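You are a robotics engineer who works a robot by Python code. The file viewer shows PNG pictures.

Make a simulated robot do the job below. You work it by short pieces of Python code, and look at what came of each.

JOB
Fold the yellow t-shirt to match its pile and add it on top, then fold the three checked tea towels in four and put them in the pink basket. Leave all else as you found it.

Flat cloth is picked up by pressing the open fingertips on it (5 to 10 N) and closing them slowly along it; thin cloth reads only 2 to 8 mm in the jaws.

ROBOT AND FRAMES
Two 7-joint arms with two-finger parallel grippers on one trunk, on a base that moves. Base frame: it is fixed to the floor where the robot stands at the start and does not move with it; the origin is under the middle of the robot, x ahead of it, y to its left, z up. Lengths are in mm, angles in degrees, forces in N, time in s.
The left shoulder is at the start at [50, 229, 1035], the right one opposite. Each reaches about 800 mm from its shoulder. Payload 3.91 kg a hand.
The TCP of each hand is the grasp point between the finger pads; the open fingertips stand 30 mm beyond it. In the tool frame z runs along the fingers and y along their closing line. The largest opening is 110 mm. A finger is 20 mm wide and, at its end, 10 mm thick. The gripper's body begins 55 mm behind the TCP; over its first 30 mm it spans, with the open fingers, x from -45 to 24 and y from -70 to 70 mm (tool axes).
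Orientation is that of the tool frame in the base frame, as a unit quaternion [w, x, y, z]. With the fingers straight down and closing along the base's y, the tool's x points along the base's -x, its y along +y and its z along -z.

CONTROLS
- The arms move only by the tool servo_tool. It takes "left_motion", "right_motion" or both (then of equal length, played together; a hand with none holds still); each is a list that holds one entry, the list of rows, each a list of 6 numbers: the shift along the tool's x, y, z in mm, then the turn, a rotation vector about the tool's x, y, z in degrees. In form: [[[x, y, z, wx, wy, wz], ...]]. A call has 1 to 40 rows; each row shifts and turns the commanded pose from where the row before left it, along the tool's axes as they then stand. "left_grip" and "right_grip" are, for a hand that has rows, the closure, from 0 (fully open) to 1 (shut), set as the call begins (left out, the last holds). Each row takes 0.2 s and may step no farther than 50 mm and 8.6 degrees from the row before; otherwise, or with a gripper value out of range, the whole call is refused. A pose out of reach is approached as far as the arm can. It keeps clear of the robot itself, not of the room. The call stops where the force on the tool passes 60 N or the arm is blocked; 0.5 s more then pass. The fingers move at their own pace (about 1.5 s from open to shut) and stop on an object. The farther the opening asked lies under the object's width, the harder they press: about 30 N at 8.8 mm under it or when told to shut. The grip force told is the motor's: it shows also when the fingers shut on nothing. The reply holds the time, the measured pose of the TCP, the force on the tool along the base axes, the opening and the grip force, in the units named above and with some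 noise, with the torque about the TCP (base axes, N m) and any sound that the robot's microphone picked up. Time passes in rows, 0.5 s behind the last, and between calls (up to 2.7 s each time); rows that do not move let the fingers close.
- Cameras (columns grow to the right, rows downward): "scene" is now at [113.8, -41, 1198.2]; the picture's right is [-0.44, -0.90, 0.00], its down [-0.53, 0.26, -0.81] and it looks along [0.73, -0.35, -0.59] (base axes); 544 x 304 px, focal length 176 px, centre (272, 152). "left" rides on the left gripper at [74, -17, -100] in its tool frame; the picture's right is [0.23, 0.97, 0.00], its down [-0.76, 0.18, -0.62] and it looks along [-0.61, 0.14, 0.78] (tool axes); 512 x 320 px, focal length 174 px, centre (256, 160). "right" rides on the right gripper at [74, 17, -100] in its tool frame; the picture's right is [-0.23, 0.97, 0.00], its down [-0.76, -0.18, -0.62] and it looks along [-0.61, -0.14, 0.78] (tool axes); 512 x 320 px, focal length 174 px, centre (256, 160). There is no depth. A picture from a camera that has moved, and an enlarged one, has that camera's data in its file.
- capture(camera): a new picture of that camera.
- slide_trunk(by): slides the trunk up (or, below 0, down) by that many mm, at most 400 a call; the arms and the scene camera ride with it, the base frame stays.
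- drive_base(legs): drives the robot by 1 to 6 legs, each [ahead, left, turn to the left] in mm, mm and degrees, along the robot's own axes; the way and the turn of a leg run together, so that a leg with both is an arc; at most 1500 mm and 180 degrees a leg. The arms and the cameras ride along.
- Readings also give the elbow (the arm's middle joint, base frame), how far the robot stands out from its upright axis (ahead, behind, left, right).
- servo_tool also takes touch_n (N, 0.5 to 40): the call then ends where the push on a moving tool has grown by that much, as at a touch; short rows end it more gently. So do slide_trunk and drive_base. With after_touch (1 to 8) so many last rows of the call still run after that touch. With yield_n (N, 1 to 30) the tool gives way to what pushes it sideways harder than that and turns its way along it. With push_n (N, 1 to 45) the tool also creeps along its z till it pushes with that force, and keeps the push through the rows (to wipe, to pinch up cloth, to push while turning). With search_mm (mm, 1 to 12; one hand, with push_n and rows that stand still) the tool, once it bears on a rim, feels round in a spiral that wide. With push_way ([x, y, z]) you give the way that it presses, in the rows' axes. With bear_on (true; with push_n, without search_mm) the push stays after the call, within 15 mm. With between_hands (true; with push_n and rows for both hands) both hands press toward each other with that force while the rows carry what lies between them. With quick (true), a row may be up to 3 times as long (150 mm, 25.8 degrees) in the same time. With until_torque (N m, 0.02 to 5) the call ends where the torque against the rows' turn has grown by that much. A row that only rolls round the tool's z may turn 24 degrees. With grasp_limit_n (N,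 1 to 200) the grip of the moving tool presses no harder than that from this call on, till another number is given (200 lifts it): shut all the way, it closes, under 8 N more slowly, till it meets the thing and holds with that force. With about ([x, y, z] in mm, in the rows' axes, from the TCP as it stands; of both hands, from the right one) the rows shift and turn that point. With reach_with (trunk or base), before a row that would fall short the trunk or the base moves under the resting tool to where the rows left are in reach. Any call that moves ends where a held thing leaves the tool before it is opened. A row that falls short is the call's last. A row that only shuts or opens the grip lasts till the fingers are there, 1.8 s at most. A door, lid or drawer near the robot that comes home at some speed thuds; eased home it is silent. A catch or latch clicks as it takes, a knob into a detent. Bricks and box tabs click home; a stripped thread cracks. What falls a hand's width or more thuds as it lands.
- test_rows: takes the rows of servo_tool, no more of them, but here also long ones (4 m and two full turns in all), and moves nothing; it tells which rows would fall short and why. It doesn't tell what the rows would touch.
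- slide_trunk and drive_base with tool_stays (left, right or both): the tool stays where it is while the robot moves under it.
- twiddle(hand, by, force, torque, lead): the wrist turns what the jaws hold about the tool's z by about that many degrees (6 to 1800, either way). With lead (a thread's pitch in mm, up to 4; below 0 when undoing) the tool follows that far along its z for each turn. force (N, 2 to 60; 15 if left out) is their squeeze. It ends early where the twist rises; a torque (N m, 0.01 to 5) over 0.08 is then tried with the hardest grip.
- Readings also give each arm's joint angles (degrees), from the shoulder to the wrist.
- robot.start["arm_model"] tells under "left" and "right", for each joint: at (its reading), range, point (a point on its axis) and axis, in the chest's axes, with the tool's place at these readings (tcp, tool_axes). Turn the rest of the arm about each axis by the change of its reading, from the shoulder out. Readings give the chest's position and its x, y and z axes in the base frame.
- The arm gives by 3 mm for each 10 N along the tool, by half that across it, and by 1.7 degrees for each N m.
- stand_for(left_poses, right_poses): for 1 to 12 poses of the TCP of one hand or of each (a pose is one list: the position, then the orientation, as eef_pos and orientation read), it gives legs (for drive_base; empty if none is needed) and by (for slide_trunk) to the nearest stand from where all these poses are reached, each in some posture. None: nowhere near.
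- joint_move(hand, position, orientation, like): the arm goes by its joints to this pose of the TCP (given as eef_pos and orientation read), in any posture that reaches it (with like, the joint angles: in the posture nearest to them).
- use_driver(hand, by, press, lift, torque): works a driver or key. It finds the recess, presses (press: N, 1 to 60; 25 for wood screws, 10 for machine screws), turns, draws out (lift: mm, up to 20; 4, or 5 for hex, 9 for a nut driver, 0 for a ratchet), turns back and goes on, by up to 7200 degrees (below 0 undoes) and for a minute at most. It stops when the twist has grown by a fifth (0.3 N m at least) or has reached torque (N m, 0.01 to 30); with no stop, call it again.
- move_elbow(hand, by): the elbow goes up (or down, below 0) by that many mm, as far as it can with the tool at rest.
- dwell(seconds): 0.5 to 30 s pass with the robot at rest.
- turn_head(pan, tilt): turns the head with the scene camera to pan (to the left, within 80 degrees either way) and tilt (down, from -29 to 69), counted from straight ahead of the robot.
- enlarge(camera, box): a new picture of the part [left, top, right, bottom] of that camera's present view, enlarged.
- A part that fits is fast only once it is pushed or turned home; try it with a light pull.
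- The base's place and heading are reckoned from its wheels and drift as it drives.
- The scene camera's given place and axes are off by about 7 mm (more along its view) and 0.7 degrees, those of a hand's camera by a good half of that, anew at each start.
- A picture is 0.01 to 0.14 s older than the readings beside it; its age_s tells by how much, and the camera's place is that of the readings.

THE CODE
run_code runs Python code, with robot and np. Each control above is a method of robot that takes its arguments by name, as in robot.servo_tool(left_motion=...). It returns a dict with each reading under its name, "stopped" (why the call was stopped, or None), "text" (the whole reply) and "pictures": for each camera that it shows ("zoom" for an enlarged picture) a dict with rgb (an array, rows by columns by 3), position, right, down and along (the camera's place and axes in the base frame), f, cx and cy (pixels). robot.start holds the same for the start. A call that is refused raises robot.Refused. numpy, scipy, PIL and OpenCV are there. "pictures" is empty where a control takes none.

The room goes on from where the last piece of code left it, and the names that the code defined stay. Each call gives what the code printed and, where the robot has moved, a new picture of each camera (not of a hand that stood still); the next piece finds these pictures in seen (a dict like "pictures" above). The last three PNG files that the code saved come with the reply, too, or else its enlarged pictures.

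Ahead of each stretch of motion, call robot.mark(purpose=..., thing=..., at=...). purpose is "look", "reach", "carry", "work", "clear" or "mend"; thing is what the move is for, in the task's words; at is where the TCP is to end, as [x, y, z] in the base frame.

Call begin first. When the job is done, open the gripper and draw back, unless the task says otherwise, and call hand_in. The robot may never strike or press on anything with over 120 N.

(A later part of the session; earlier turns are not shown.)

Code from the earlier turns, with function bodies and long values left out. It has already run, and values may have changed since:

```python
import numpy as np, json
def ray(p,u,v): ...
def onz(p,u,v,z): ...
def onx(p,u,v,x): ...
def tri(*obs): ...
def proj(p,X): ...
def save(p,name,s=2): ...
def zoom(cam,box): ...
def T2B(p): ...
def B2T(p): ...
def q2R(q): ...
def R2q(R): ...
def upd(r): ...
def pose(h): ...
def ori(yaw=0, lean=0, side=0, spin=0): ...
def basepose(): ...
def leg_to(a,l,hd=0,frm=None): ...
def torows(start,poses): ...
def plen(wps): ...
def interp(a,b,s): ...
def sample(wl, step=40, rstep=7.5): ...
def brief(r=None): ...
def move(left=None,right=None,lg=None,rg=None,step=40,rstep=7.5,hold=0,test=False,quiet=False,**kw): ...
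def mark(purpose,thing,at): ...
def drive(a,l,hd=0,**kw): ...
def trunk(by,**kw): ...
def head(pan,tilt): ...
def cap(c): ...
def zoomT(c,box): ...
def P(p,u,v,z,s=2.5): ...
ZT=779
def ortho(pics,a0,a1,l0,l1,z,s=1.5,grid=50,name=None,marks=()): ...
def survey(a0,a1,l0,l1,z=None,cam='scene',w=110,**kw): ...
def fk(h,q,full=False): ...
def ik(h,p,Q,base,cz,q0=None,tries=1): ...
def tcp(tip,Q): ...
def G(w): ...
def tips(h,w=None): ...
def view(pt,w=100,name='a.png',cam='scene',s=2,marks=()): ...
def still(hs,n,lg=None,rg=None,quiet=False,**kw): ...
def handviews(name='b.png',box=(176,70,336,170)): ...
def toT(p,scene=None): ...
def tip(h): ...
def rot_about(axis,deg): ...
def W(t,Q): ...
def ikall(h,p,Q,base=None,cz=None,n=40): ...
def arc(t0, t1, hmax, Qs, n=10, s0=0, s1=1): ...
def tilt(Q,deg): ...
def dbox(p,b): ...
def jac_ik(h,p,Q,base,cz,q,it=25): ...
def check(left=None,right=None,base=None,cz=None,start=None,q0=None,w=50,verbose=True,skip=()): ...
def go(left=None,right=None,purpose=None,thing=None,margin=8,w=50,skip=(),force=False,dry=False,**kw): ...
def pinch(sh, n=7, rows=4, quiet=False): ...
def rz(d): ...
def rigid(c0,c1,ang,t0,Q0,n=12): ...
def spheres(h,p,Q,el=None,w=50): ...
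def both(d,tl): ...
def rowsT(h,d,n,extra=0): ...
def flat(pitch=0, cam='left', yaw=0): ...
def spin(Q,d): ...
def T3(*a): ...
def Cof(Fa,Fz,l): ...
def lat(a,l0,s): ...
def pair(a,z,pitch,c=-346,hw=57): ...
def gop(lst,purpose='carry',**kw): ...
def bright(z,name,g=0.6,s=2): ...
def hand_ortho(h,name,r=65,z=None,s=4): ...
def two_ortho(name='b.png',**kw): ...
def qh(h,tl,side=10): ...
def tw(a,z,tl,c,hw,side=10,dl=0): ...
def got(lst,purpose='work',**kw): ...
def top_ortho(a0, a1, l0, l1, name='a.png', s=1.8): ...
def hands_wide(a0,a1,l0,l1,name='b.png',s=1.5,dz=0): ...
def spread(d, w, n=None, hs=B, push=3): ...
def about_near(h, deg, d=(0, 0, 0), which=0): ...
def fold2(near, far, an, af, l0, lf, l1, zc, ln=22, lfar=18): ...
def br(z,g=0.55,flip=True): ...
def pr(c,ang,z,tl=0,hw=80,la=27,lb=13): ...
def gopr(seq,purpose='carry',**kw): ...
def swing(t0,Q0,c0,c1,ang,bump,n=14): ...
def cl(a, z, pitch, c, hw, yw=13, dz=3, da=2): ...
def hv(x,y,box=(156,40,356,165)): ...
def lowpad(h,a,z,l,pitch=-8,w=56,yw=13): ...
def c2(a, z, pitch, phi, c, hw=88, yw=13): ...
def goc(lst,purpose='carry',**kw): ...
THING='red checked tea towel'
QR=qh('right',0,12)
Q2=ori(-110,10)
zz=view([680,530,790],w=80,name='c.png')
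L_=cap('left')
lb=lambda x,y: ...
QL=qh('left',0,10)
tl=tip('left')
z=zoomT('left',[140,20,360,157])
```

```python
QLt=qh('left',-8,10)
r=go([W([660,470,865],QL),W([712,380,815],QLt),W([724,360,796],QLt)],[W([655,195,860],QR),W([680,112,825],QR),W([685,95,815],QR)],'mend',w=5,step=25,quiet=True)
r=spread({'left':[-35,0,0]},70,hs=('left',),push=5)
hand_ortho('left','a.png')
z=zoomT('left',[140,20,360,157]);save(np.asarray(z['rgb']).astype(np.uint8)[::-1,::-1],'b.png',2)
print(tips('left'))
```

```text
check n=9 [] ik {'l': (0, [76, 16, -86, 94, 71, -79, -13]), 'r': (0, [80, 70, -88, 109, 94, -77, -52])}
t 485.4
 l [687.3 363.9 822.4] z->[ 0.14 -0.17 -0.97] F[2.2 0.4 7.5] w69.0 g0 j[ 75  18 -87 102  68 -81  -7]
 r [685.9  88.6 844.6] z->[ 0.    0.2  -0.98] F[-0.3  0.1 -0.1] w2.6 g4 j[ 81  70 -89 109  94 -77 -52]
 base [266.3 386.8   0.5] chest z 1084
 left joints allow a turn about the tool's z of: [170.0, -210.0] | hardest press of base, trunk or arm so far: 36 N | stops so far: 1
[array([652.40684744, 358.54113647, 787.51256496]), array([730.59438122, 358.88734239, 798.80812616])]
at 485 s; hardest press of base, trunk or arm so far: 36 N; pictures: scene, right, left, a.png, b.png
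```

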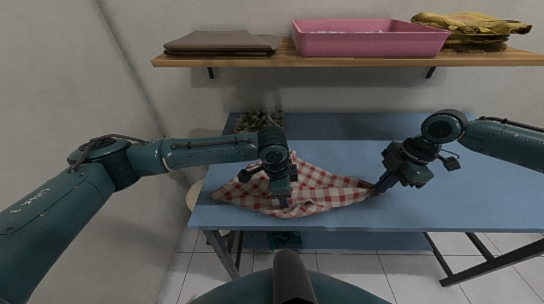

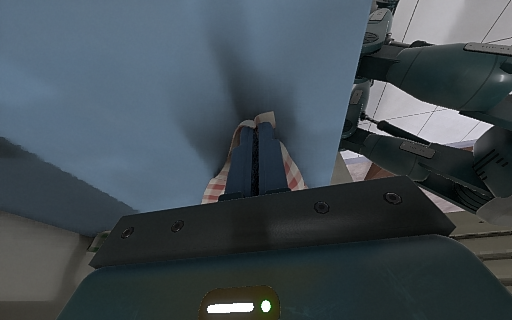

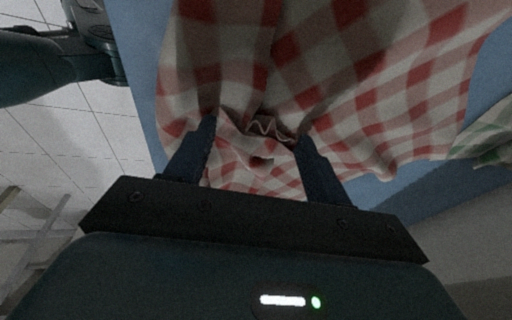

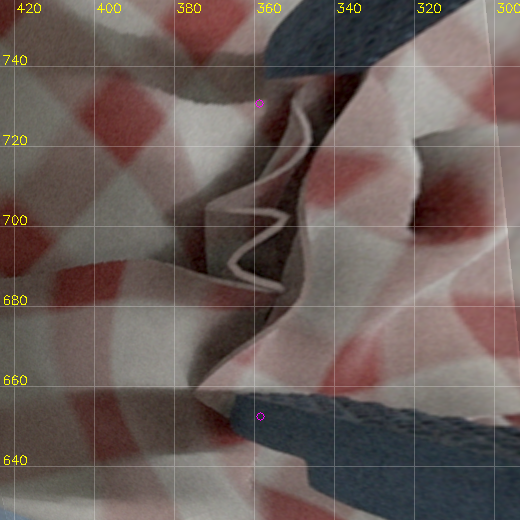

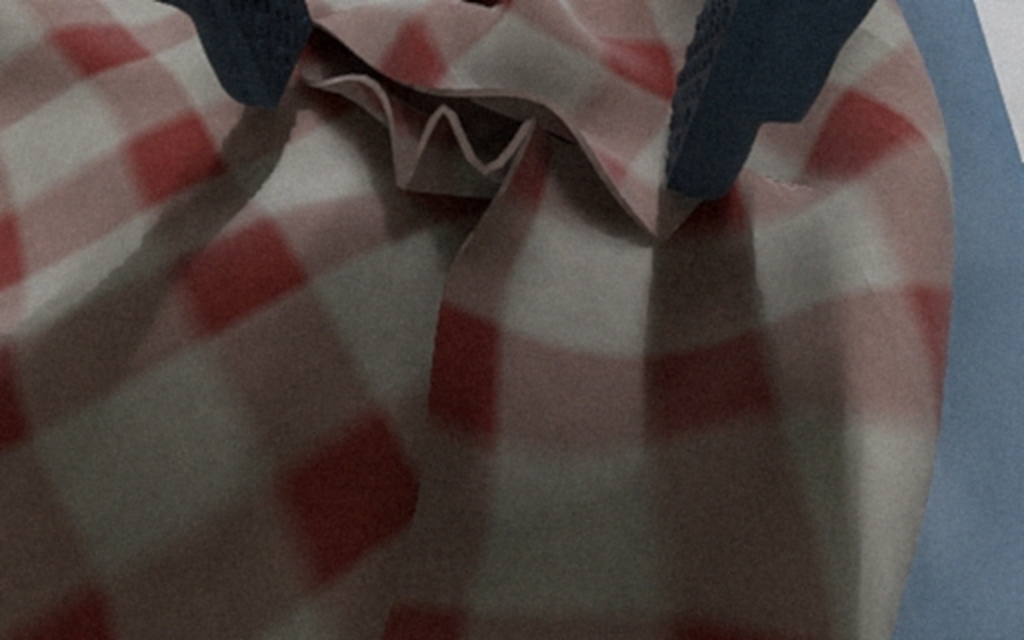

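```python
top_ortho(570,920,60,620,s=1.8)
view([670,350,790],w=100,name='b.png')
pics=[cap('left')]+[zoomT('left',[u,v,u+200,v+125]) for u in(0,156,312) for v in(0,100)]
ortho(pics,590,900,150,480,ZT+10,name='c.png',s=2.5,marks=tips('left'))
```

```text
at 485 s; hardest press of base, trunk or arm so far: 36 N; pictures: a.png, b.png, c.png
```

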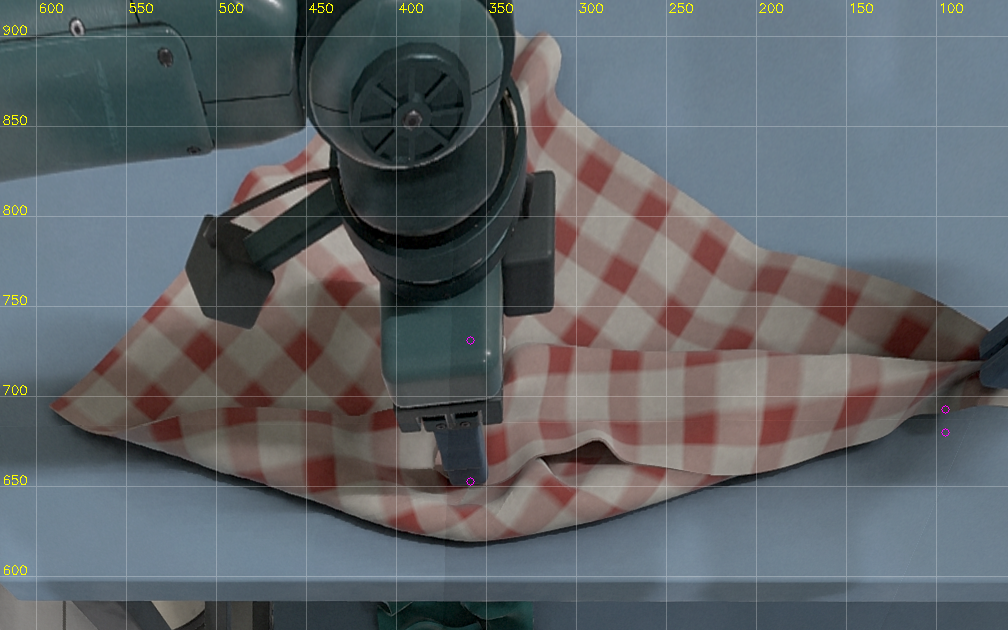

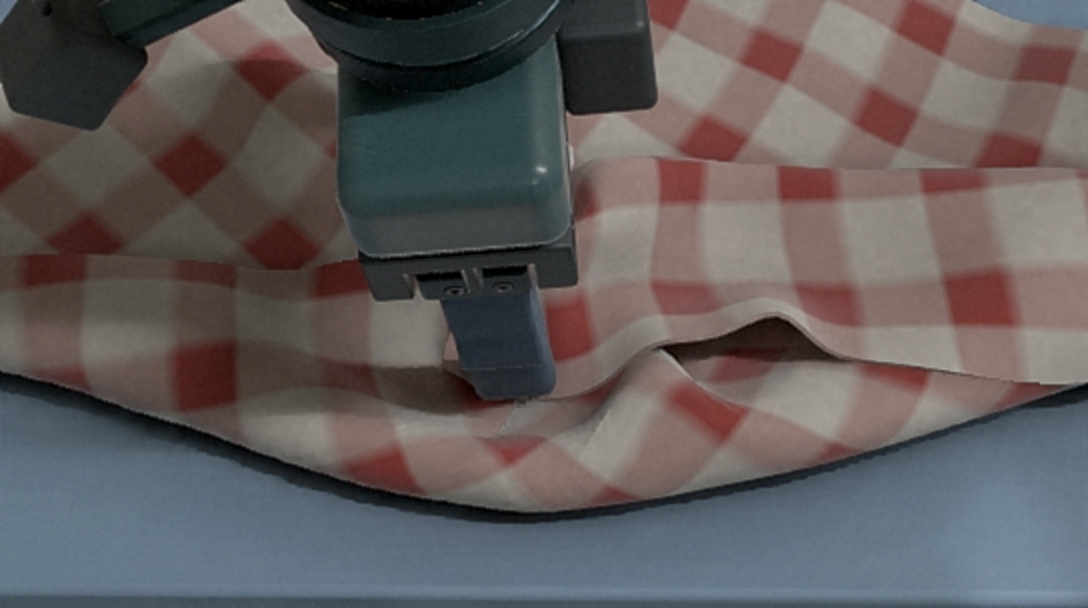

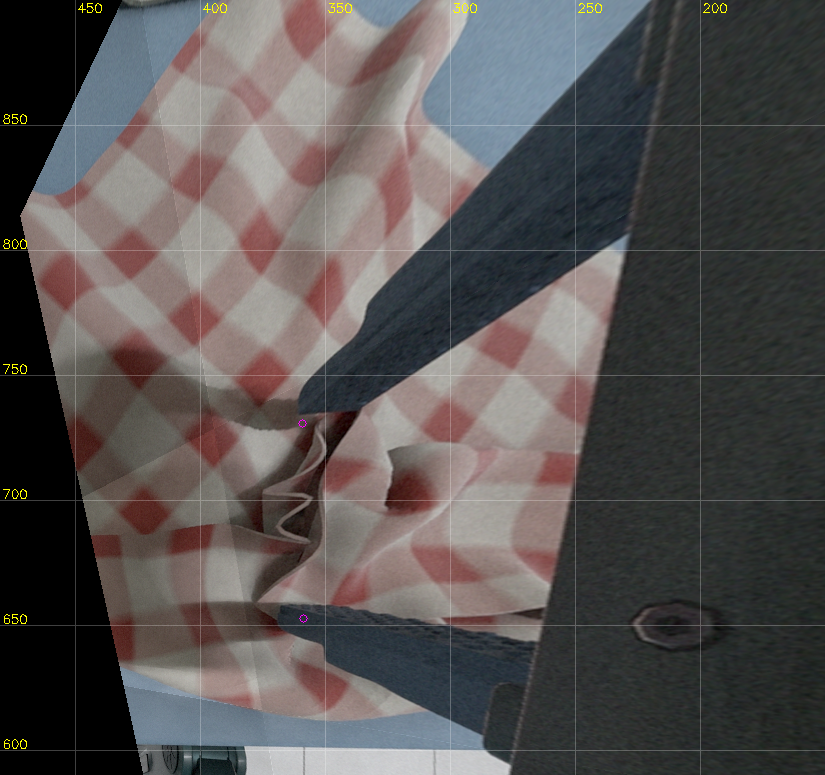

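```python
QL=qh('left',0,10)
r=go([W([690,359,815],QLt),W([672,360,826],QL)],None,'mend',w=30,step=12,lg=G(32),hold=1)
hand_ortho('left','a.png')
z=zoomT('left',[170,40,340,146]);save(np.asarray(z['rgb']).astype(np.uint8)[::-1,::-1],'b.png',2)
zz=view([670,350,790],w=70,name='c.png')
```

```text
check n=3 [] ik {'l': (0, [77, 17, -83, 100, 80, -86, -8])}
t 486.6
 l [671.5 364.7 853.7] z->[-0.   -0.18 -0.98] F[ 0.2 -0.4  0.4] w32.0 g0 j[ 76  17 -82 101  79 -86  -9]
 r [685.9  88.4 844.5] z->[ 0.    0.21 -0.98] F[-0.2  0.2 -0.1] w2.6 g5 j[ 81  70 -89 109  94 -76 -53]
 base [266.3 386.8   0.5] chest z 1084
 left joints allow a turn about the tool's z of: [160.0, -190.0] | hardest press of base, trunk or arm so far: 36 N | stops so far: 1
at 487 s; hardest press of base, trunk or arm so far: 36 N; pictures: scene, left, a.png, b.png, c.png
```

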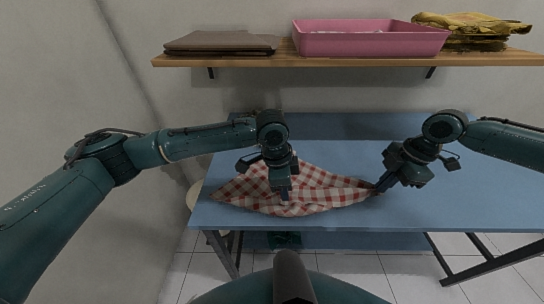

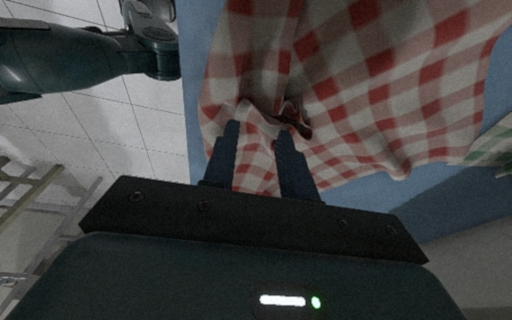

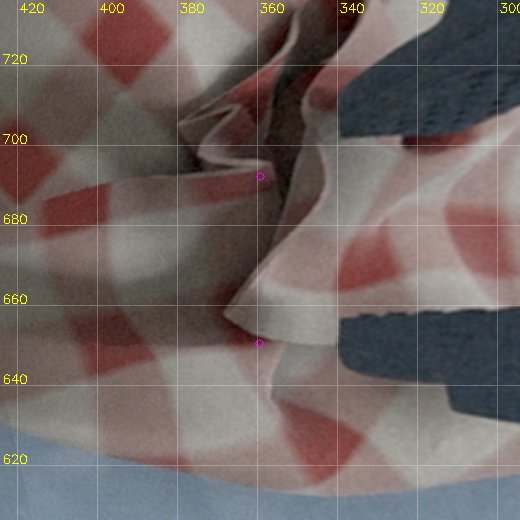

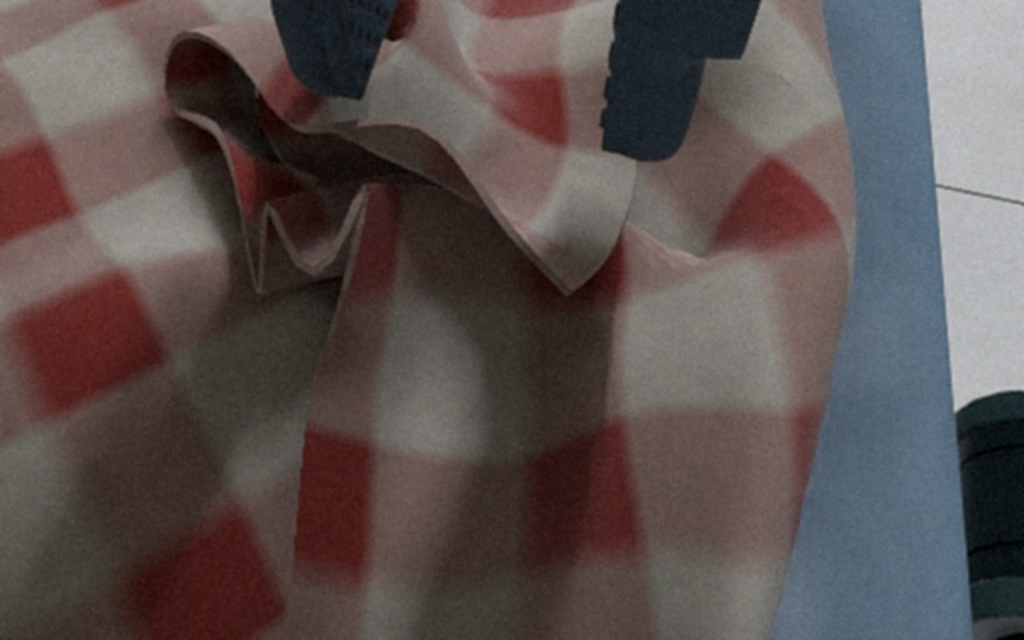

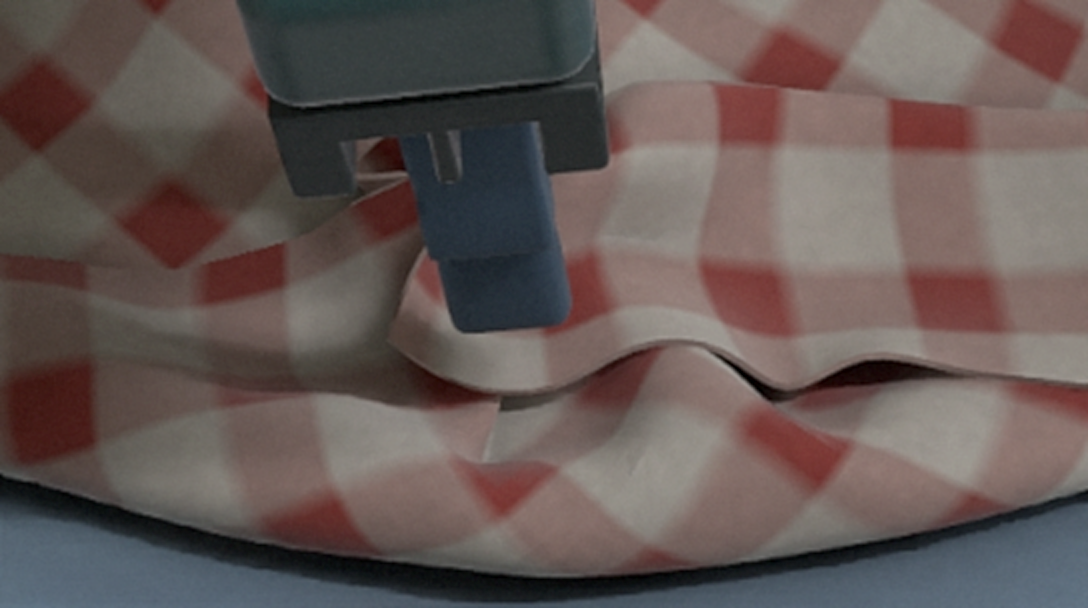

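```python
L_=cap('left')
lb=lambda x,y:(L_,170+(1024-x)*170/1024,40+(640-y)*106/640)
print('corner',tri((zz,388/2,340/2),lb(568,295)))
print('near edge',tri((zz,545/2,388/2),lb(635,160)))
print('mid layer dent',tri((zz,487/2,460/2),lb(700,258)),tri((zz,500/2,397/2),lb(625,225)))
print('mid layer check',tri((zz,287/2,300/2),lb(375,440)),tri((zz,97/2,440/2),lb(545,565)))
print('red check',tri((zz,445/2,285/2),lb(500,215)))
```

```text
corner (array([656.88423997, 380.39731018, 804.81786763]), [1.0770728505368565, 1.0770728505365414])
near edge (array([650.50813694, 352.34487802, 799.90146304]), [1.0961627163017877, 1.0961627163018532])
mid layer dent (array([638.71644115, 363.34120893, 794.62712022]), [0.4721655163930284, 0.4721655163932364]) (array([650.83577118, 360.61942717, 795.10534916]), [0.34047480368041894, 0.3404748036804026])
mid layer check (array([679.54052327, 398.10833315, 783.7616829 ]), [2.2080290130095954, 2.2080290130097353]) (array([647.31688514, 422.51661717, 800.16226131]), [12.889698241434504, 12.88969824143447])
red check (array([668.8520849 , 369.90428184, 804.14961695]), [1.0018028198284965, 1.0018028198283637])
at 487 s; hardest press of base, trunk or arm so far: 36 N; pictures: none, as the robot has not moved
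```

```python
go([W([671.5,366,812],QL),W([671.5,366,797],QL)],None,'reach',w=15,step=10,quiet=True,lg=G(28))
r=pinch({'left':[10,0,0]},n=4,rows=3)
tl=tip('left');print(tl)
r=go([W(tl+[-3,0,20],QL),W([660,368,850],QL)],None,'work',w=5,step=20)
z=zoomT('left',[140,20,360,157]);save(np.asarray(z['rgb']).astype(np.uint8)[::-1,::-1],'b.png',2)
zz=view([670,330,810],w=130,name='a.png')
```

```text
check n=2 [] ik {'l': (0, [74, 18, -84, 100, 77, -83, -10])}
t 490.3
 l [681.2 370.8 819.3] z->[-0.   -0.18 -0.98] F[ 0.  -0.1  3.7] w0.0 g10 j[ 73  18 -84  98  76 -83 -11]
 r [685.8  88.5 844.6] z->[ 0.    0.21 -0.98] F[-0.2  0.  -0.2] w2.6 g4 j[ 81  70 -89 109  94 -76 -53]
 base [266.3 386.8   0.5] chest z 1084
 left joints allow a turn about the tool's z of: [160.0, -200.0] | hardest press of base, trunk or arm so far: 36 N | stops so far: 1
[681.09743478 365.50453715 789.76712569]
 check n=3 [] ik {'l': (0, [78, 19, -80, 105, 82, -89, -6])}
t 491.5
 l [660.2 372.6 878.6] z->[-0.   -0.18 -0.98] F[ 0.1 -0.2  0.6] w0.0 g10 j[ 78  19 -80 104  81 -89  -6]
 r [685.9  88.5 844.5] z->[ 0.    0.21 -0.98] F[-0.3  0.2 -0.1] w2.6 g6 j[ 81  70 -89 109  94 -76 -53]
 base [266.3 386.8   0.5] chest z 1084
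 left joints allow a turn about the tool's z of: [160.0, -180.0] | hardest press of base, trunk or arm so far: 36 N | stops so far: 1
at 491 s; hardest press of base, trunk or arm so far: 36 N; pictures: scene, left, b.png, a.png
```

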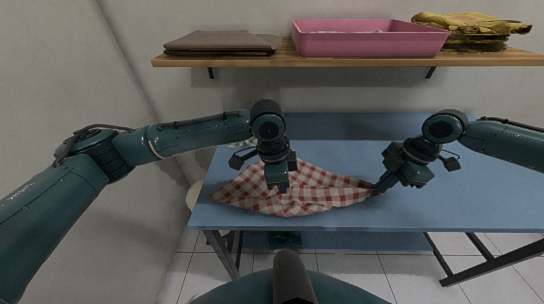

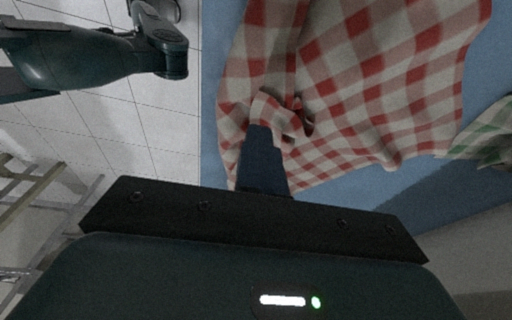

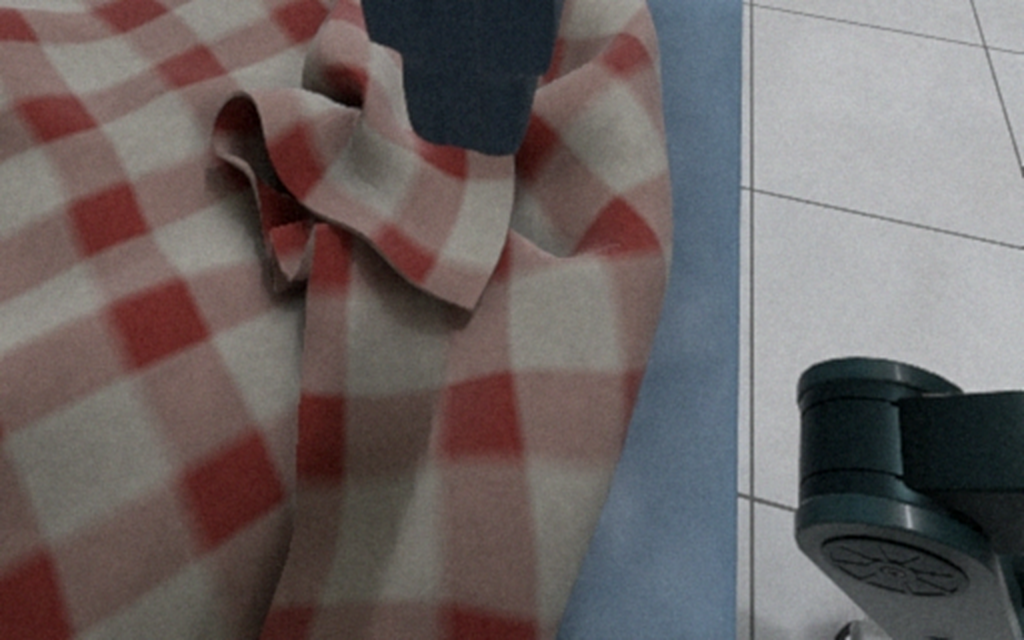

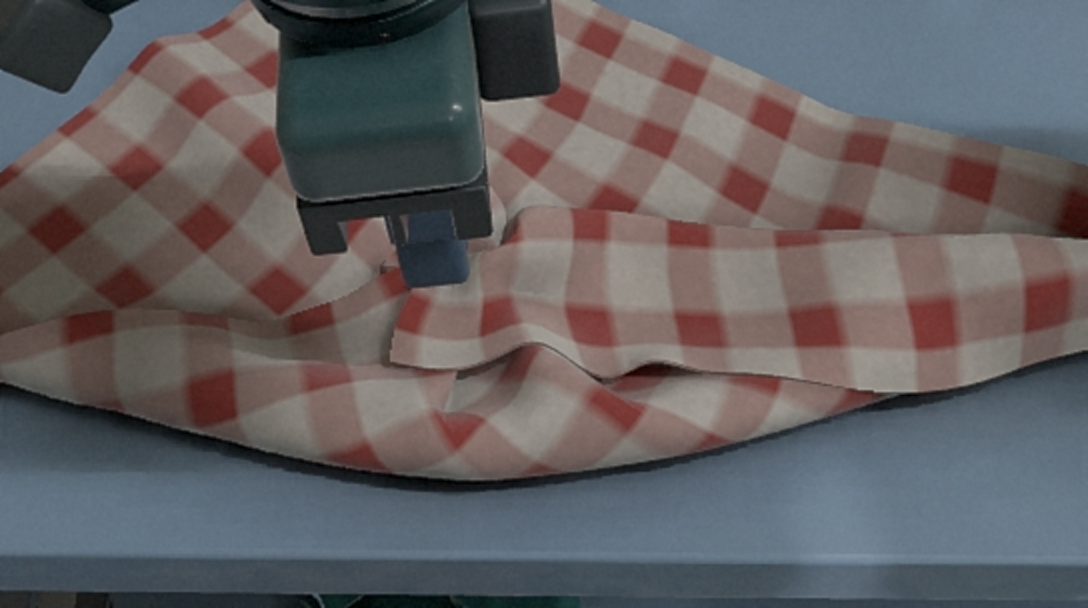

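```python
go([W([690,500,840],QL),W([703,536,812],QL),W([703,537,795],QL)],None,'mend',w=22,step=25,quiet=True,lg=G(46))
r=pinch({'left':[0,0,0]},n=7)
z=zoomT('left',[140,20,360,157]);save(np.asarray(z['rgb']).astype(np.uint8)[::-1,::-1],'b.png',2)
```

```text
check n=9 [] ik {'l': (0, [71, 45, -79, 106, 81, -82, -31])}
t 501.5
 l [703.6 539.5 815.4] z->[ 0.   -0.17 -0.99] F[-0.7 -0.   7.3] w2.5 g10 j[ 70  45 -80 106  80 -82 -31]
 r [685.6  88.3 844.7] z->[ 0.    0.21 -0.98] F[-0.2  0.2 -0.2] w2.6 g5 j[ 81  70 -89 109  94 -76 -53]
 base [266.3 386.8   0.5] chest z 1084
 left joints allow a turn about the tool's z of: [140.0, -200.0] | hardest press of base, trunk or arm so far: 36 N | stops so far: 1
at 502 s; hardest press of base, trunk or arm so far: 36 N; pictures: scene, left, b.png
```

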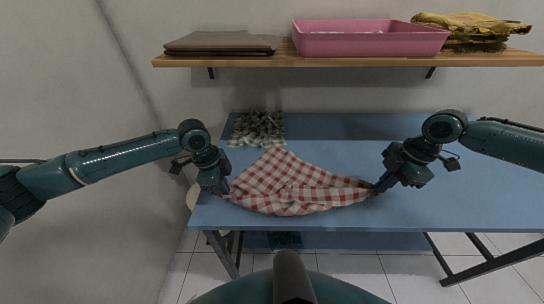

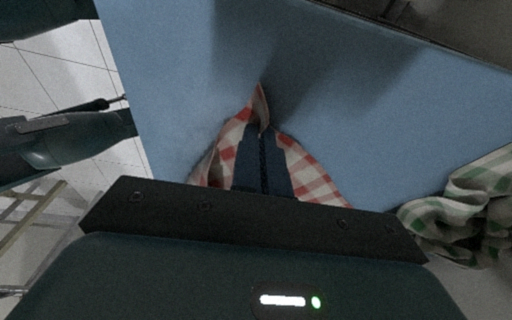

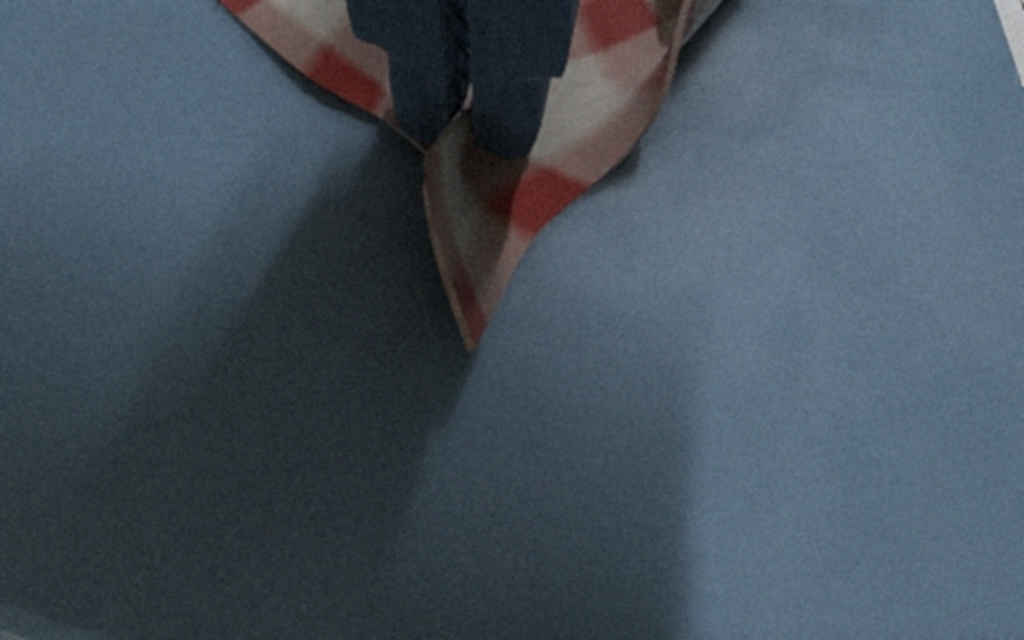

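```python
r=got([(690,830,0,316,224,11),(650,980,-8,316,230,11),(585,1090,-15,316,233,11)],'mend',step=35)
zz=view([600,316,950],w=300,name='a.png')
```

```text
check n=14 [] ik {'l': (0, [105, 51, -55, 127, 115, -106, -8]), 'r': (0, [112, 82, -65, 124, 118, -107, -39])}
t 504.0
 l [ 578.1  554.6 1120. ] z->[ 0.25 -0.19 -0.95] F[-0.1 -0.8  0.3] w2.3 g10 j[ 108   52  -59  127  116 -104   -9]
 r [ 577.3   78.3 1115.5] z->[ 0.25  0.19 -0.95] F[-0.1  0.2 -0.8] w2.5 g4 j[ 109   81  -61  124  117 -108  -39]
 base [266.3 386.8   0.5] chest z 1084
 left joints allow a turn about the tool's z of: [160.0, -190.0] | right joints allow a turn about the tool's z of: [210.0, -130.0] | hardest press of base, trunk or arm so far: 36 N | stops so far: 1
at 504 s; hardest press of base, trunk or arm so far: 36 N; pictures: scene, right, left, a.png
```

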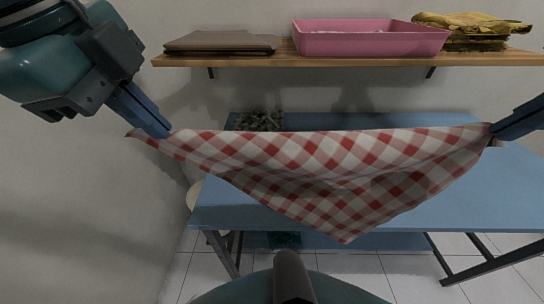

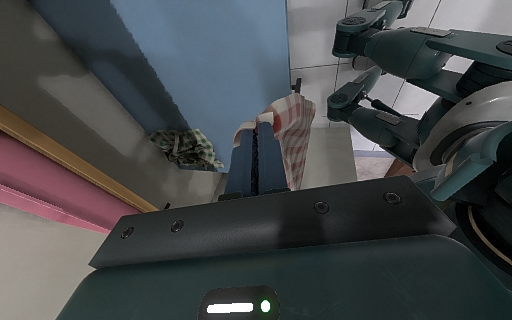

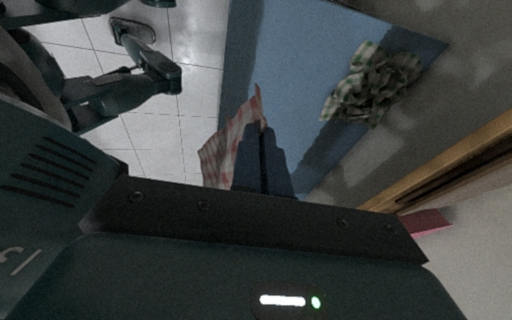

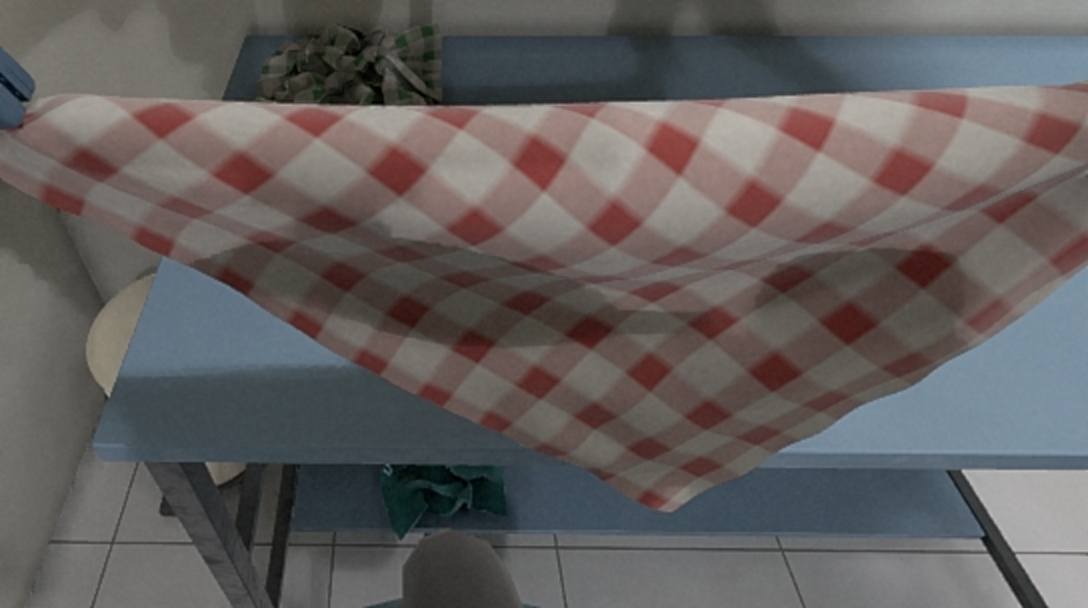

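```python
S_,L_,R_=cap('scene'),cap('left'),cap('right')
print(tri((S_,345,244),(L_,198,151)),tri((S_,345,244),(R_,297,94)))
handviews(box=(176,60,346,200))
```

```text
(array([533.53141133, 239.72751692, 835.22476404]), [1.0913367277445085, 1.0913367277446306]) (array([565.43778616, 222.70605632, 786.91951428]), [12.473089725803279, 12.473089725803222])
at 507 s; hardest press of base, trunk or arm so far: 36 N; pictures: b.png
```

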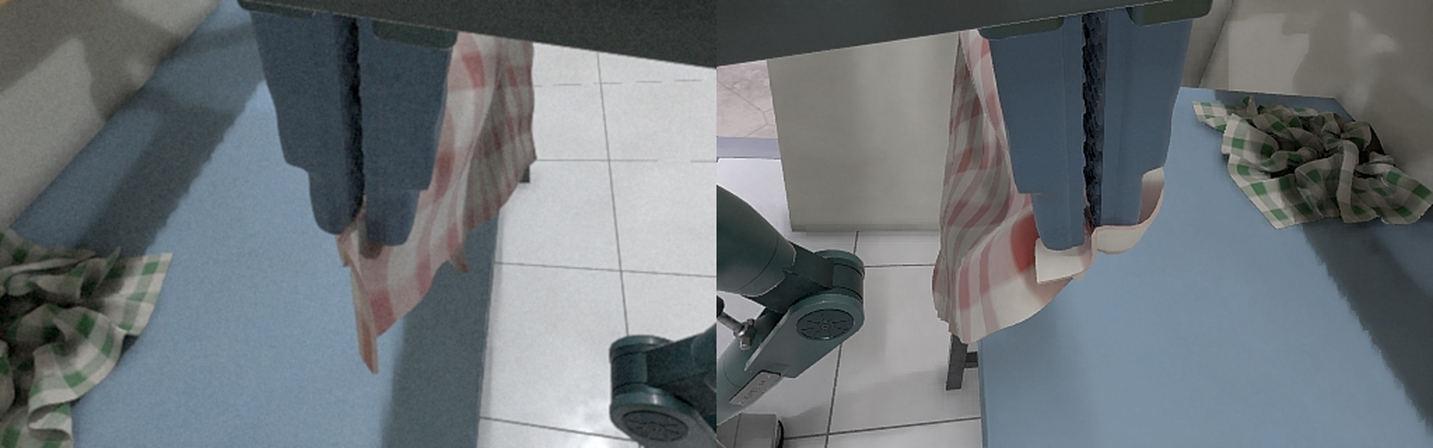

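```python
r=got([(578,1020,-15,316,231,11),(590,988,-15,316,230,11),(690,955,-18,316,228,11),(780,900,-22,316,226,11),(838,865,-25,316,224,11)],'mend',step=25)
top_ortho(560,920,40,600,s=1.8)
```

```text
check n=16 [] ik {'l': (0, [79, 42, -79, 97, 69, -71, -37]), 'r': (0, [81, 61, -83, 95, 81, -63, -57])}
t 510.4
 l [825.6 545.3 894. ] z->[ 0.41 -0.19 -0.89] F[-0.5 -0.6  0.7] w2.3 g10 j[ 79  42 -78  97  69 -71 -37]
 r [826.1  85.6 887.5] z->[ 0.41  0.19 -0.89] F[-0.3  0.1 -0.2] w2.3 g4 j[ 83  60 -86  94  82 -62 -57]
 base [266.3 386.8   0.5] chest z 1084
 left joints allow a turn about the tool's z of: [140.0, -270.0] | right joints allow a turn about the tool's z of: [230.0, -110.0] | hardest press of base, trunk or arm so far: 36 N | stops so far: 1
at 511 s; hardest press of base, trunk or arm so far: 36 N; pictures: scene, right, left, a.png
```

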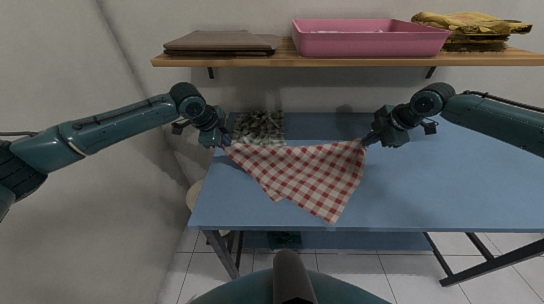

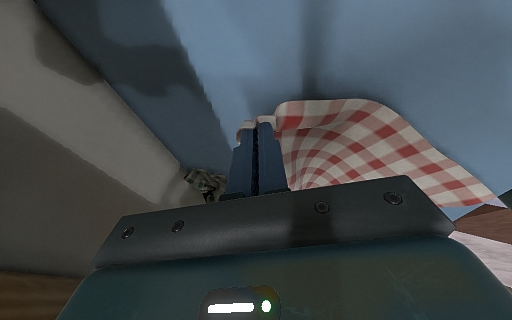

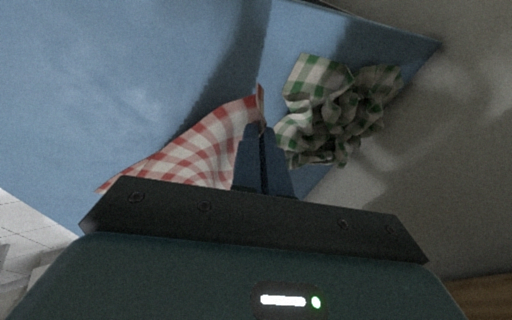

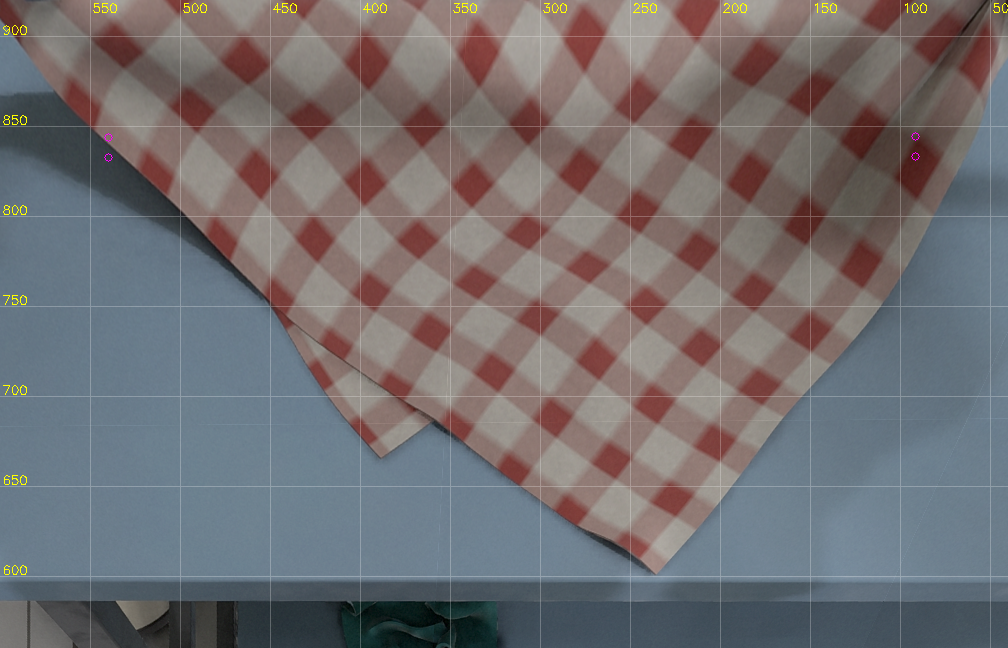

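```python
Ql=pose('left')[1]
r=go([W([845,530,806],Ql)],None,'mend',w=5,step=25,quiet=True)
QC=ori(-35,10)
r=go([W([838,530,818],Ql),W([800,500,865],qh('left',-15,10)),W([670,310,850],ori(-45,10)),W([630,249,810],QC)],None,'reach',w=22,step=32,lg=G(40))
hand_ortho('left','a.png')
```

```text
check n=3 [] ik {'l': (0, [73, 39, -81, 93, 64, -65, -37])}
 check n=16 [] ik {'l': (0, [73, -5, -85, 92, 65, -92, 60])}
t 515.1
 l [625.7 252.8 840.8] z->[ 0.15 -0.1  -0.98] F[-0.5 -0.2  0.5] w40.4 g0 j[ 73  -5 -85  93  64 -92  60]
 r [825.8  85.7 887.7] z->[ 0.41  0.19 -0.89] F[-0.4  0.1 -0.3] w2.3 g4 j[ 83  61 -86  94  82 -62 -57]
 base [266.3 386.8   0.5] chest z 1084
 left joints allow a turn about the tool's z of: [230.0, -130.0] | hardest press of base, trunk or arm so far: 36 N | stops so far: 1
at 515 s; hardest press of base, trunk or arm so far: 36 N; pictures: scene, left, a.png
```

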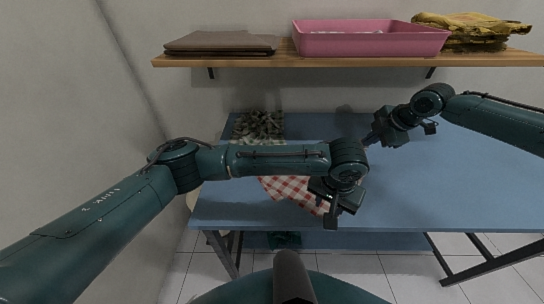

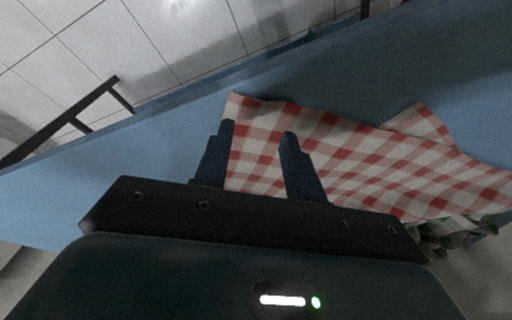

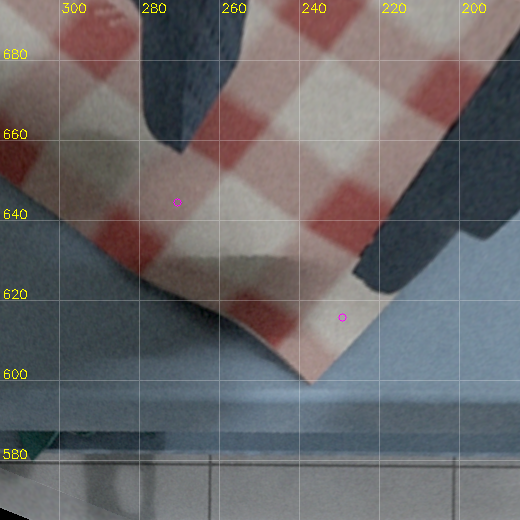

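```python
QC=ori(-38,10)
go([W([630,248,791],QC)],None,'reach',w=20,step=12,quiet=True)
r=pinch({'left':[11,14,0]},n=7)
```

```text
check n=1 [] ik {'l': (0, [72, -5, -87, 92, 63, -89, 57])}
t 518.8
 l [637.  262.9 815.3] z->[ 0.13 -0.11 -0.98] F[-2.5 -0.5  9.1] w2.9 g9 j[ 71  -3 -87  92  63 -88  54]
 r [825.2  85.5 888. ] z->[ 0.41  0.19 -0.89] F[-0.2 -0.3 -0.4] w2.3 g4 j[ 83  61 -86  94  82 -62 -57]
 base [266.3 386.8   0.5] chest z 1084
 left joints allow a turn about the tool's z of: [230.0, -150.0] | hardest press of base, trunk or arm so far: 36 N | stops so far: 1
at 519 s; hardest press of base, trunk or arm so far: 36 N; pictures: scene, left
```

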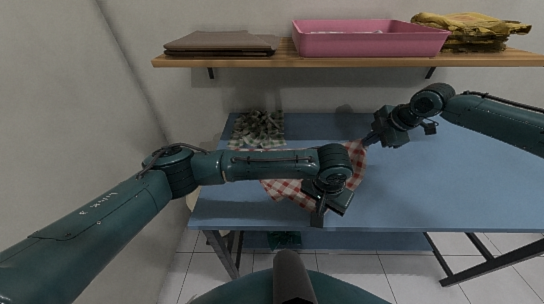

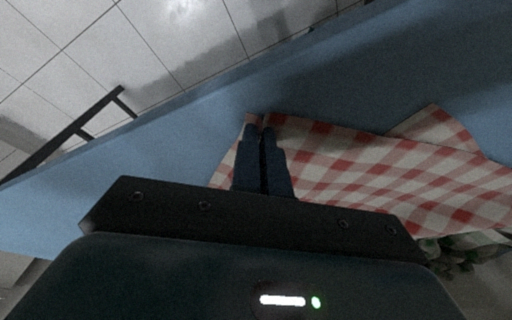

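```python
e1=tw(690,960,-12,250,138);e2=tw(610,1130,-18,300,143);e3=tw(562,1240,-26,320,146)
r=go([W([648,275,815],QC),e1[0],e2[0],e3[0]],[W([825,92,880],pose('right')[1]),e1[1],e2[1],e3[1]],'work',w=4,step=35)
zz=view([600,320,1000],w=330,name='a.png')
```

```text
check n=22 [] ik {'l': (0, [128, 27, -54, 106, 116, -115, 0]), 'r': (0, [134, 55, -62, 111, 124, -115, -19])}
t 522.9
 l [ 549.   471.5 1266.7] z->[ 0.43 -0.17 -0.89] F[-0.4 -1.3  0.4] w2.9 g9 j[ 140   33  -70  106  123 -104   -6]
 r [ 549.9  167.9 1263.6] z->[ 0.43  0.18 -0.89] F[-0.2  1.6 -0.6] w2.3 g4 j[ 143   57  -73  110  126 -110  -23]
 base [266.2 386.8   0.5] chest z 1084
 left joints allow a turn about the tool's z of: [170.0, -70.0] | right joints allow a turn about the tool's z of: [200.0, -150.0] | hardest press of base, trunk or arm so far: 36 N | stops so far: 1
at 523 s; hardest press of base, trunk or arm so far: 36 N; pictures: scene, right, left, a.png
```

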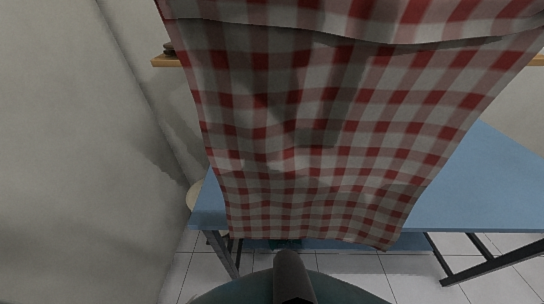

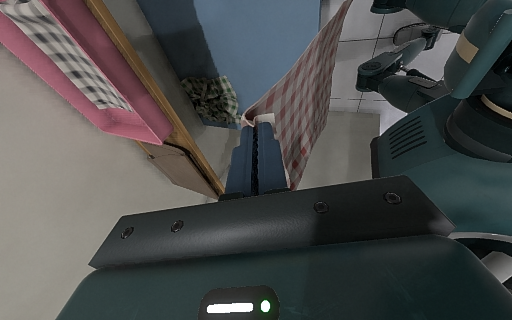

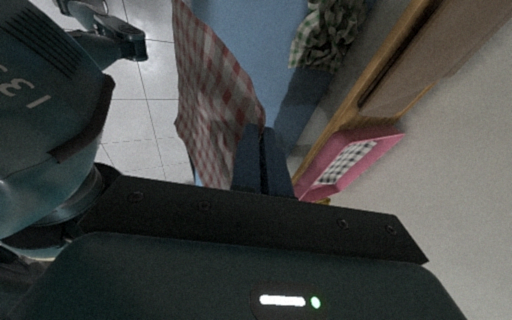

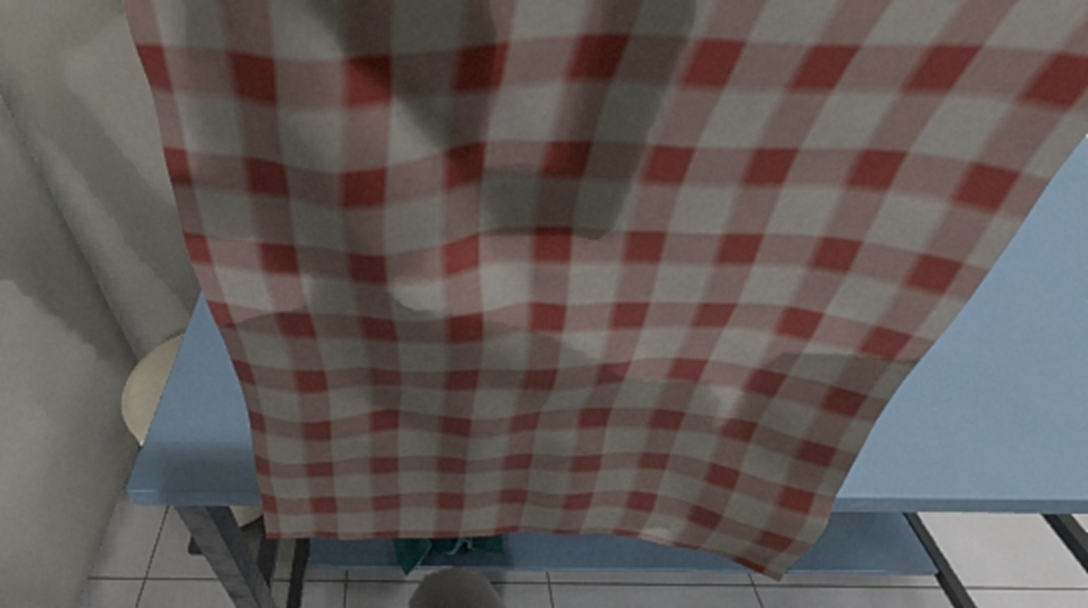

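```python
mark('carry',THING,[560,160,1240])
drive(275,228)
c=(tip('left')[1]+tip('right')[1])/2;print(c,tip('left'),tip('right'))
c=160;hw=145.5
r=got([(552,1200,-25,c,hw),(558,1135,-20,c,hw),(640,1100,-22,c,hw),(760,1045,-32,c,hw),(835,1022,-40,c,hw)],'work',step=26)
top_ortho(540,860,-60,380,s=2)
```

```text
t 525.1
 l [ 558.1  308.9 1266.2] z->[ 0.43 -0.18 -0.89] F[-0.2 -1.3  0.5] w2.9 g9 j[ 140   33  -70  106  123 -104   -6]
 r [ 555.3    6.1 1263.5] z->[ 0.43  0.17 -0.89] F[-0.4  1.5 -0.3] w2.3 g4 j[ 143   57  -73  111  126 -110  -23]
 base [273.7 228.3  -0.3] chest z 1084
 hardest press of base, trunk or arm so far: 36 N | stops so far: 1
157.4065361090244 [ 570.84058032  303.58514005 1239.56846693] [ 568.22708628   11.22793217 1236.9108586 ]
 check n=17 [] ik {'l': (0, [109, 35, -94, 105, 72, -70, -18]), 'r': (0, [108, 56, -93, 109, 77, -65, -37])}
t 529.2
 l [ 815.7  310.  1047.3] z->[ 0.63 -0.17 -0.76] F[-0.4 -0.5  0.6] w2.9 g8 j[109  35 -94 105  72 -70 -18]
 r [ 815.4    9.  1041.6] z->[ 0.64  0.17 -0.75] F[-0.6  0.5 -0.3] w2.3 g4 j[107  56 -92 109  76 -66 -37]
 base [273.7 228.   -0.3] chest z 1084
 left joints allow a turn about the tool's z of: [150.0, -230.0] | right joints allow a turn about the tool's z of: [210.0, -130.0] | hardest press of base, trunk or arm so far: 36 N | stops so far: 1
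at 529 s; hardest press of base, trunk or arm so far: 36 N; pictures: scene, right, left, a.png
```

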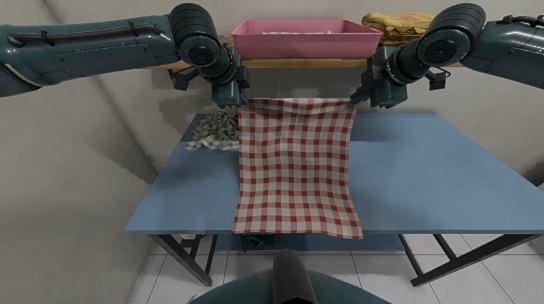

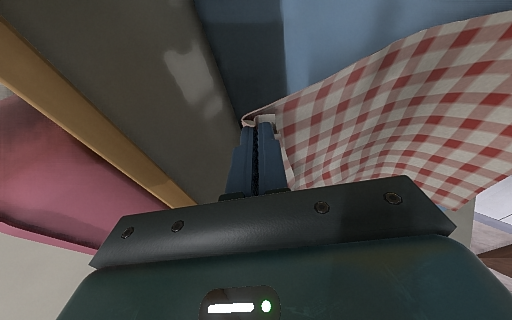

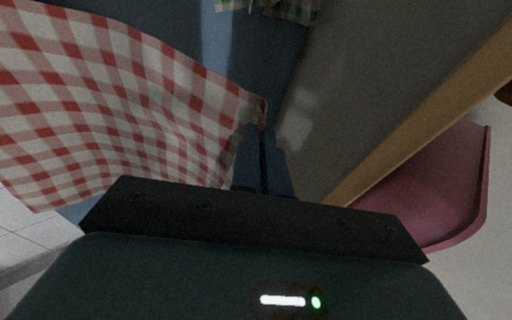

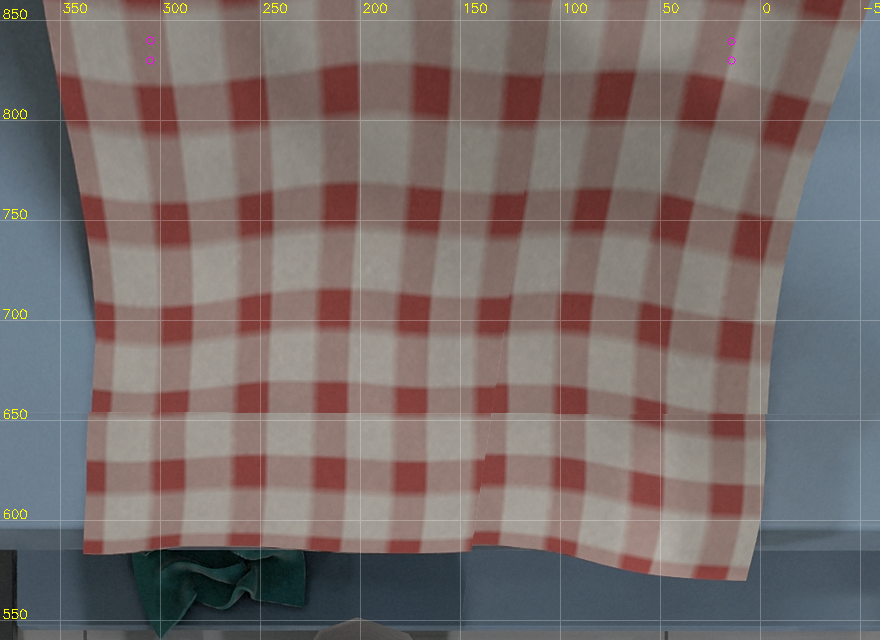

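```python
r=got([(858,1018,-44,c,hw,10,-4)],'work',step=12,quiet=True)
r=got([(846,975,-40,c+2,hw,10,-2),(838,960,-35,c+2,hw),(760,885,-20,c+3,hw),(700,830,-10,c+4,hw)],'work',step=22)
hands_wide(560,880,-50,370,s=1.6)
top_ortho(540,880,-60,380,s=2)
```

```text
check n=2 [(31, ('r', 'body', 'basket'), 1)] ik {'l': (0, [108, 35, -95, 104, 67, -67, -17]), 'r': (0, [105, 55, -93, 106, 72, -61, -37])}
 check n=10 [(34, ('r', 'body', 'basket'), 0)] ik {'l': (0, [94, 38, -101, 116, 81, -69, -11]), 'r': (0, [94, 60, -104, 119, 84, -67, -31])}
t 534.8
 l [695.3 314.2 861.6] z->[ 0.17 -0.17 -0.97] F[-0.1 -0.4  0.6] w2.7 g9 j[  94   38 -101  116   80  -69  -10]
 r [694.   13.2 856.2] z->[ 0.17  0.18 -0.97] F[-0.4  0.3 -0.3] w2.3 g4 j[  94   60 -104  119   84  -66  -31]
 base [273.7 228.   -0.3] chest z 1083
 left joints allow a turn about the tool's z of: [160.0, -180.0] | right joints allow a turn about the tool's z of: [200.0, -140.0] | hardest press of base, trunk or arm so far: 36 N | stops so far: 1
at 535 s; hardest press of base, trunk or arm so far: 36 N; pictures: scene, right, left, b.png, a.png
```

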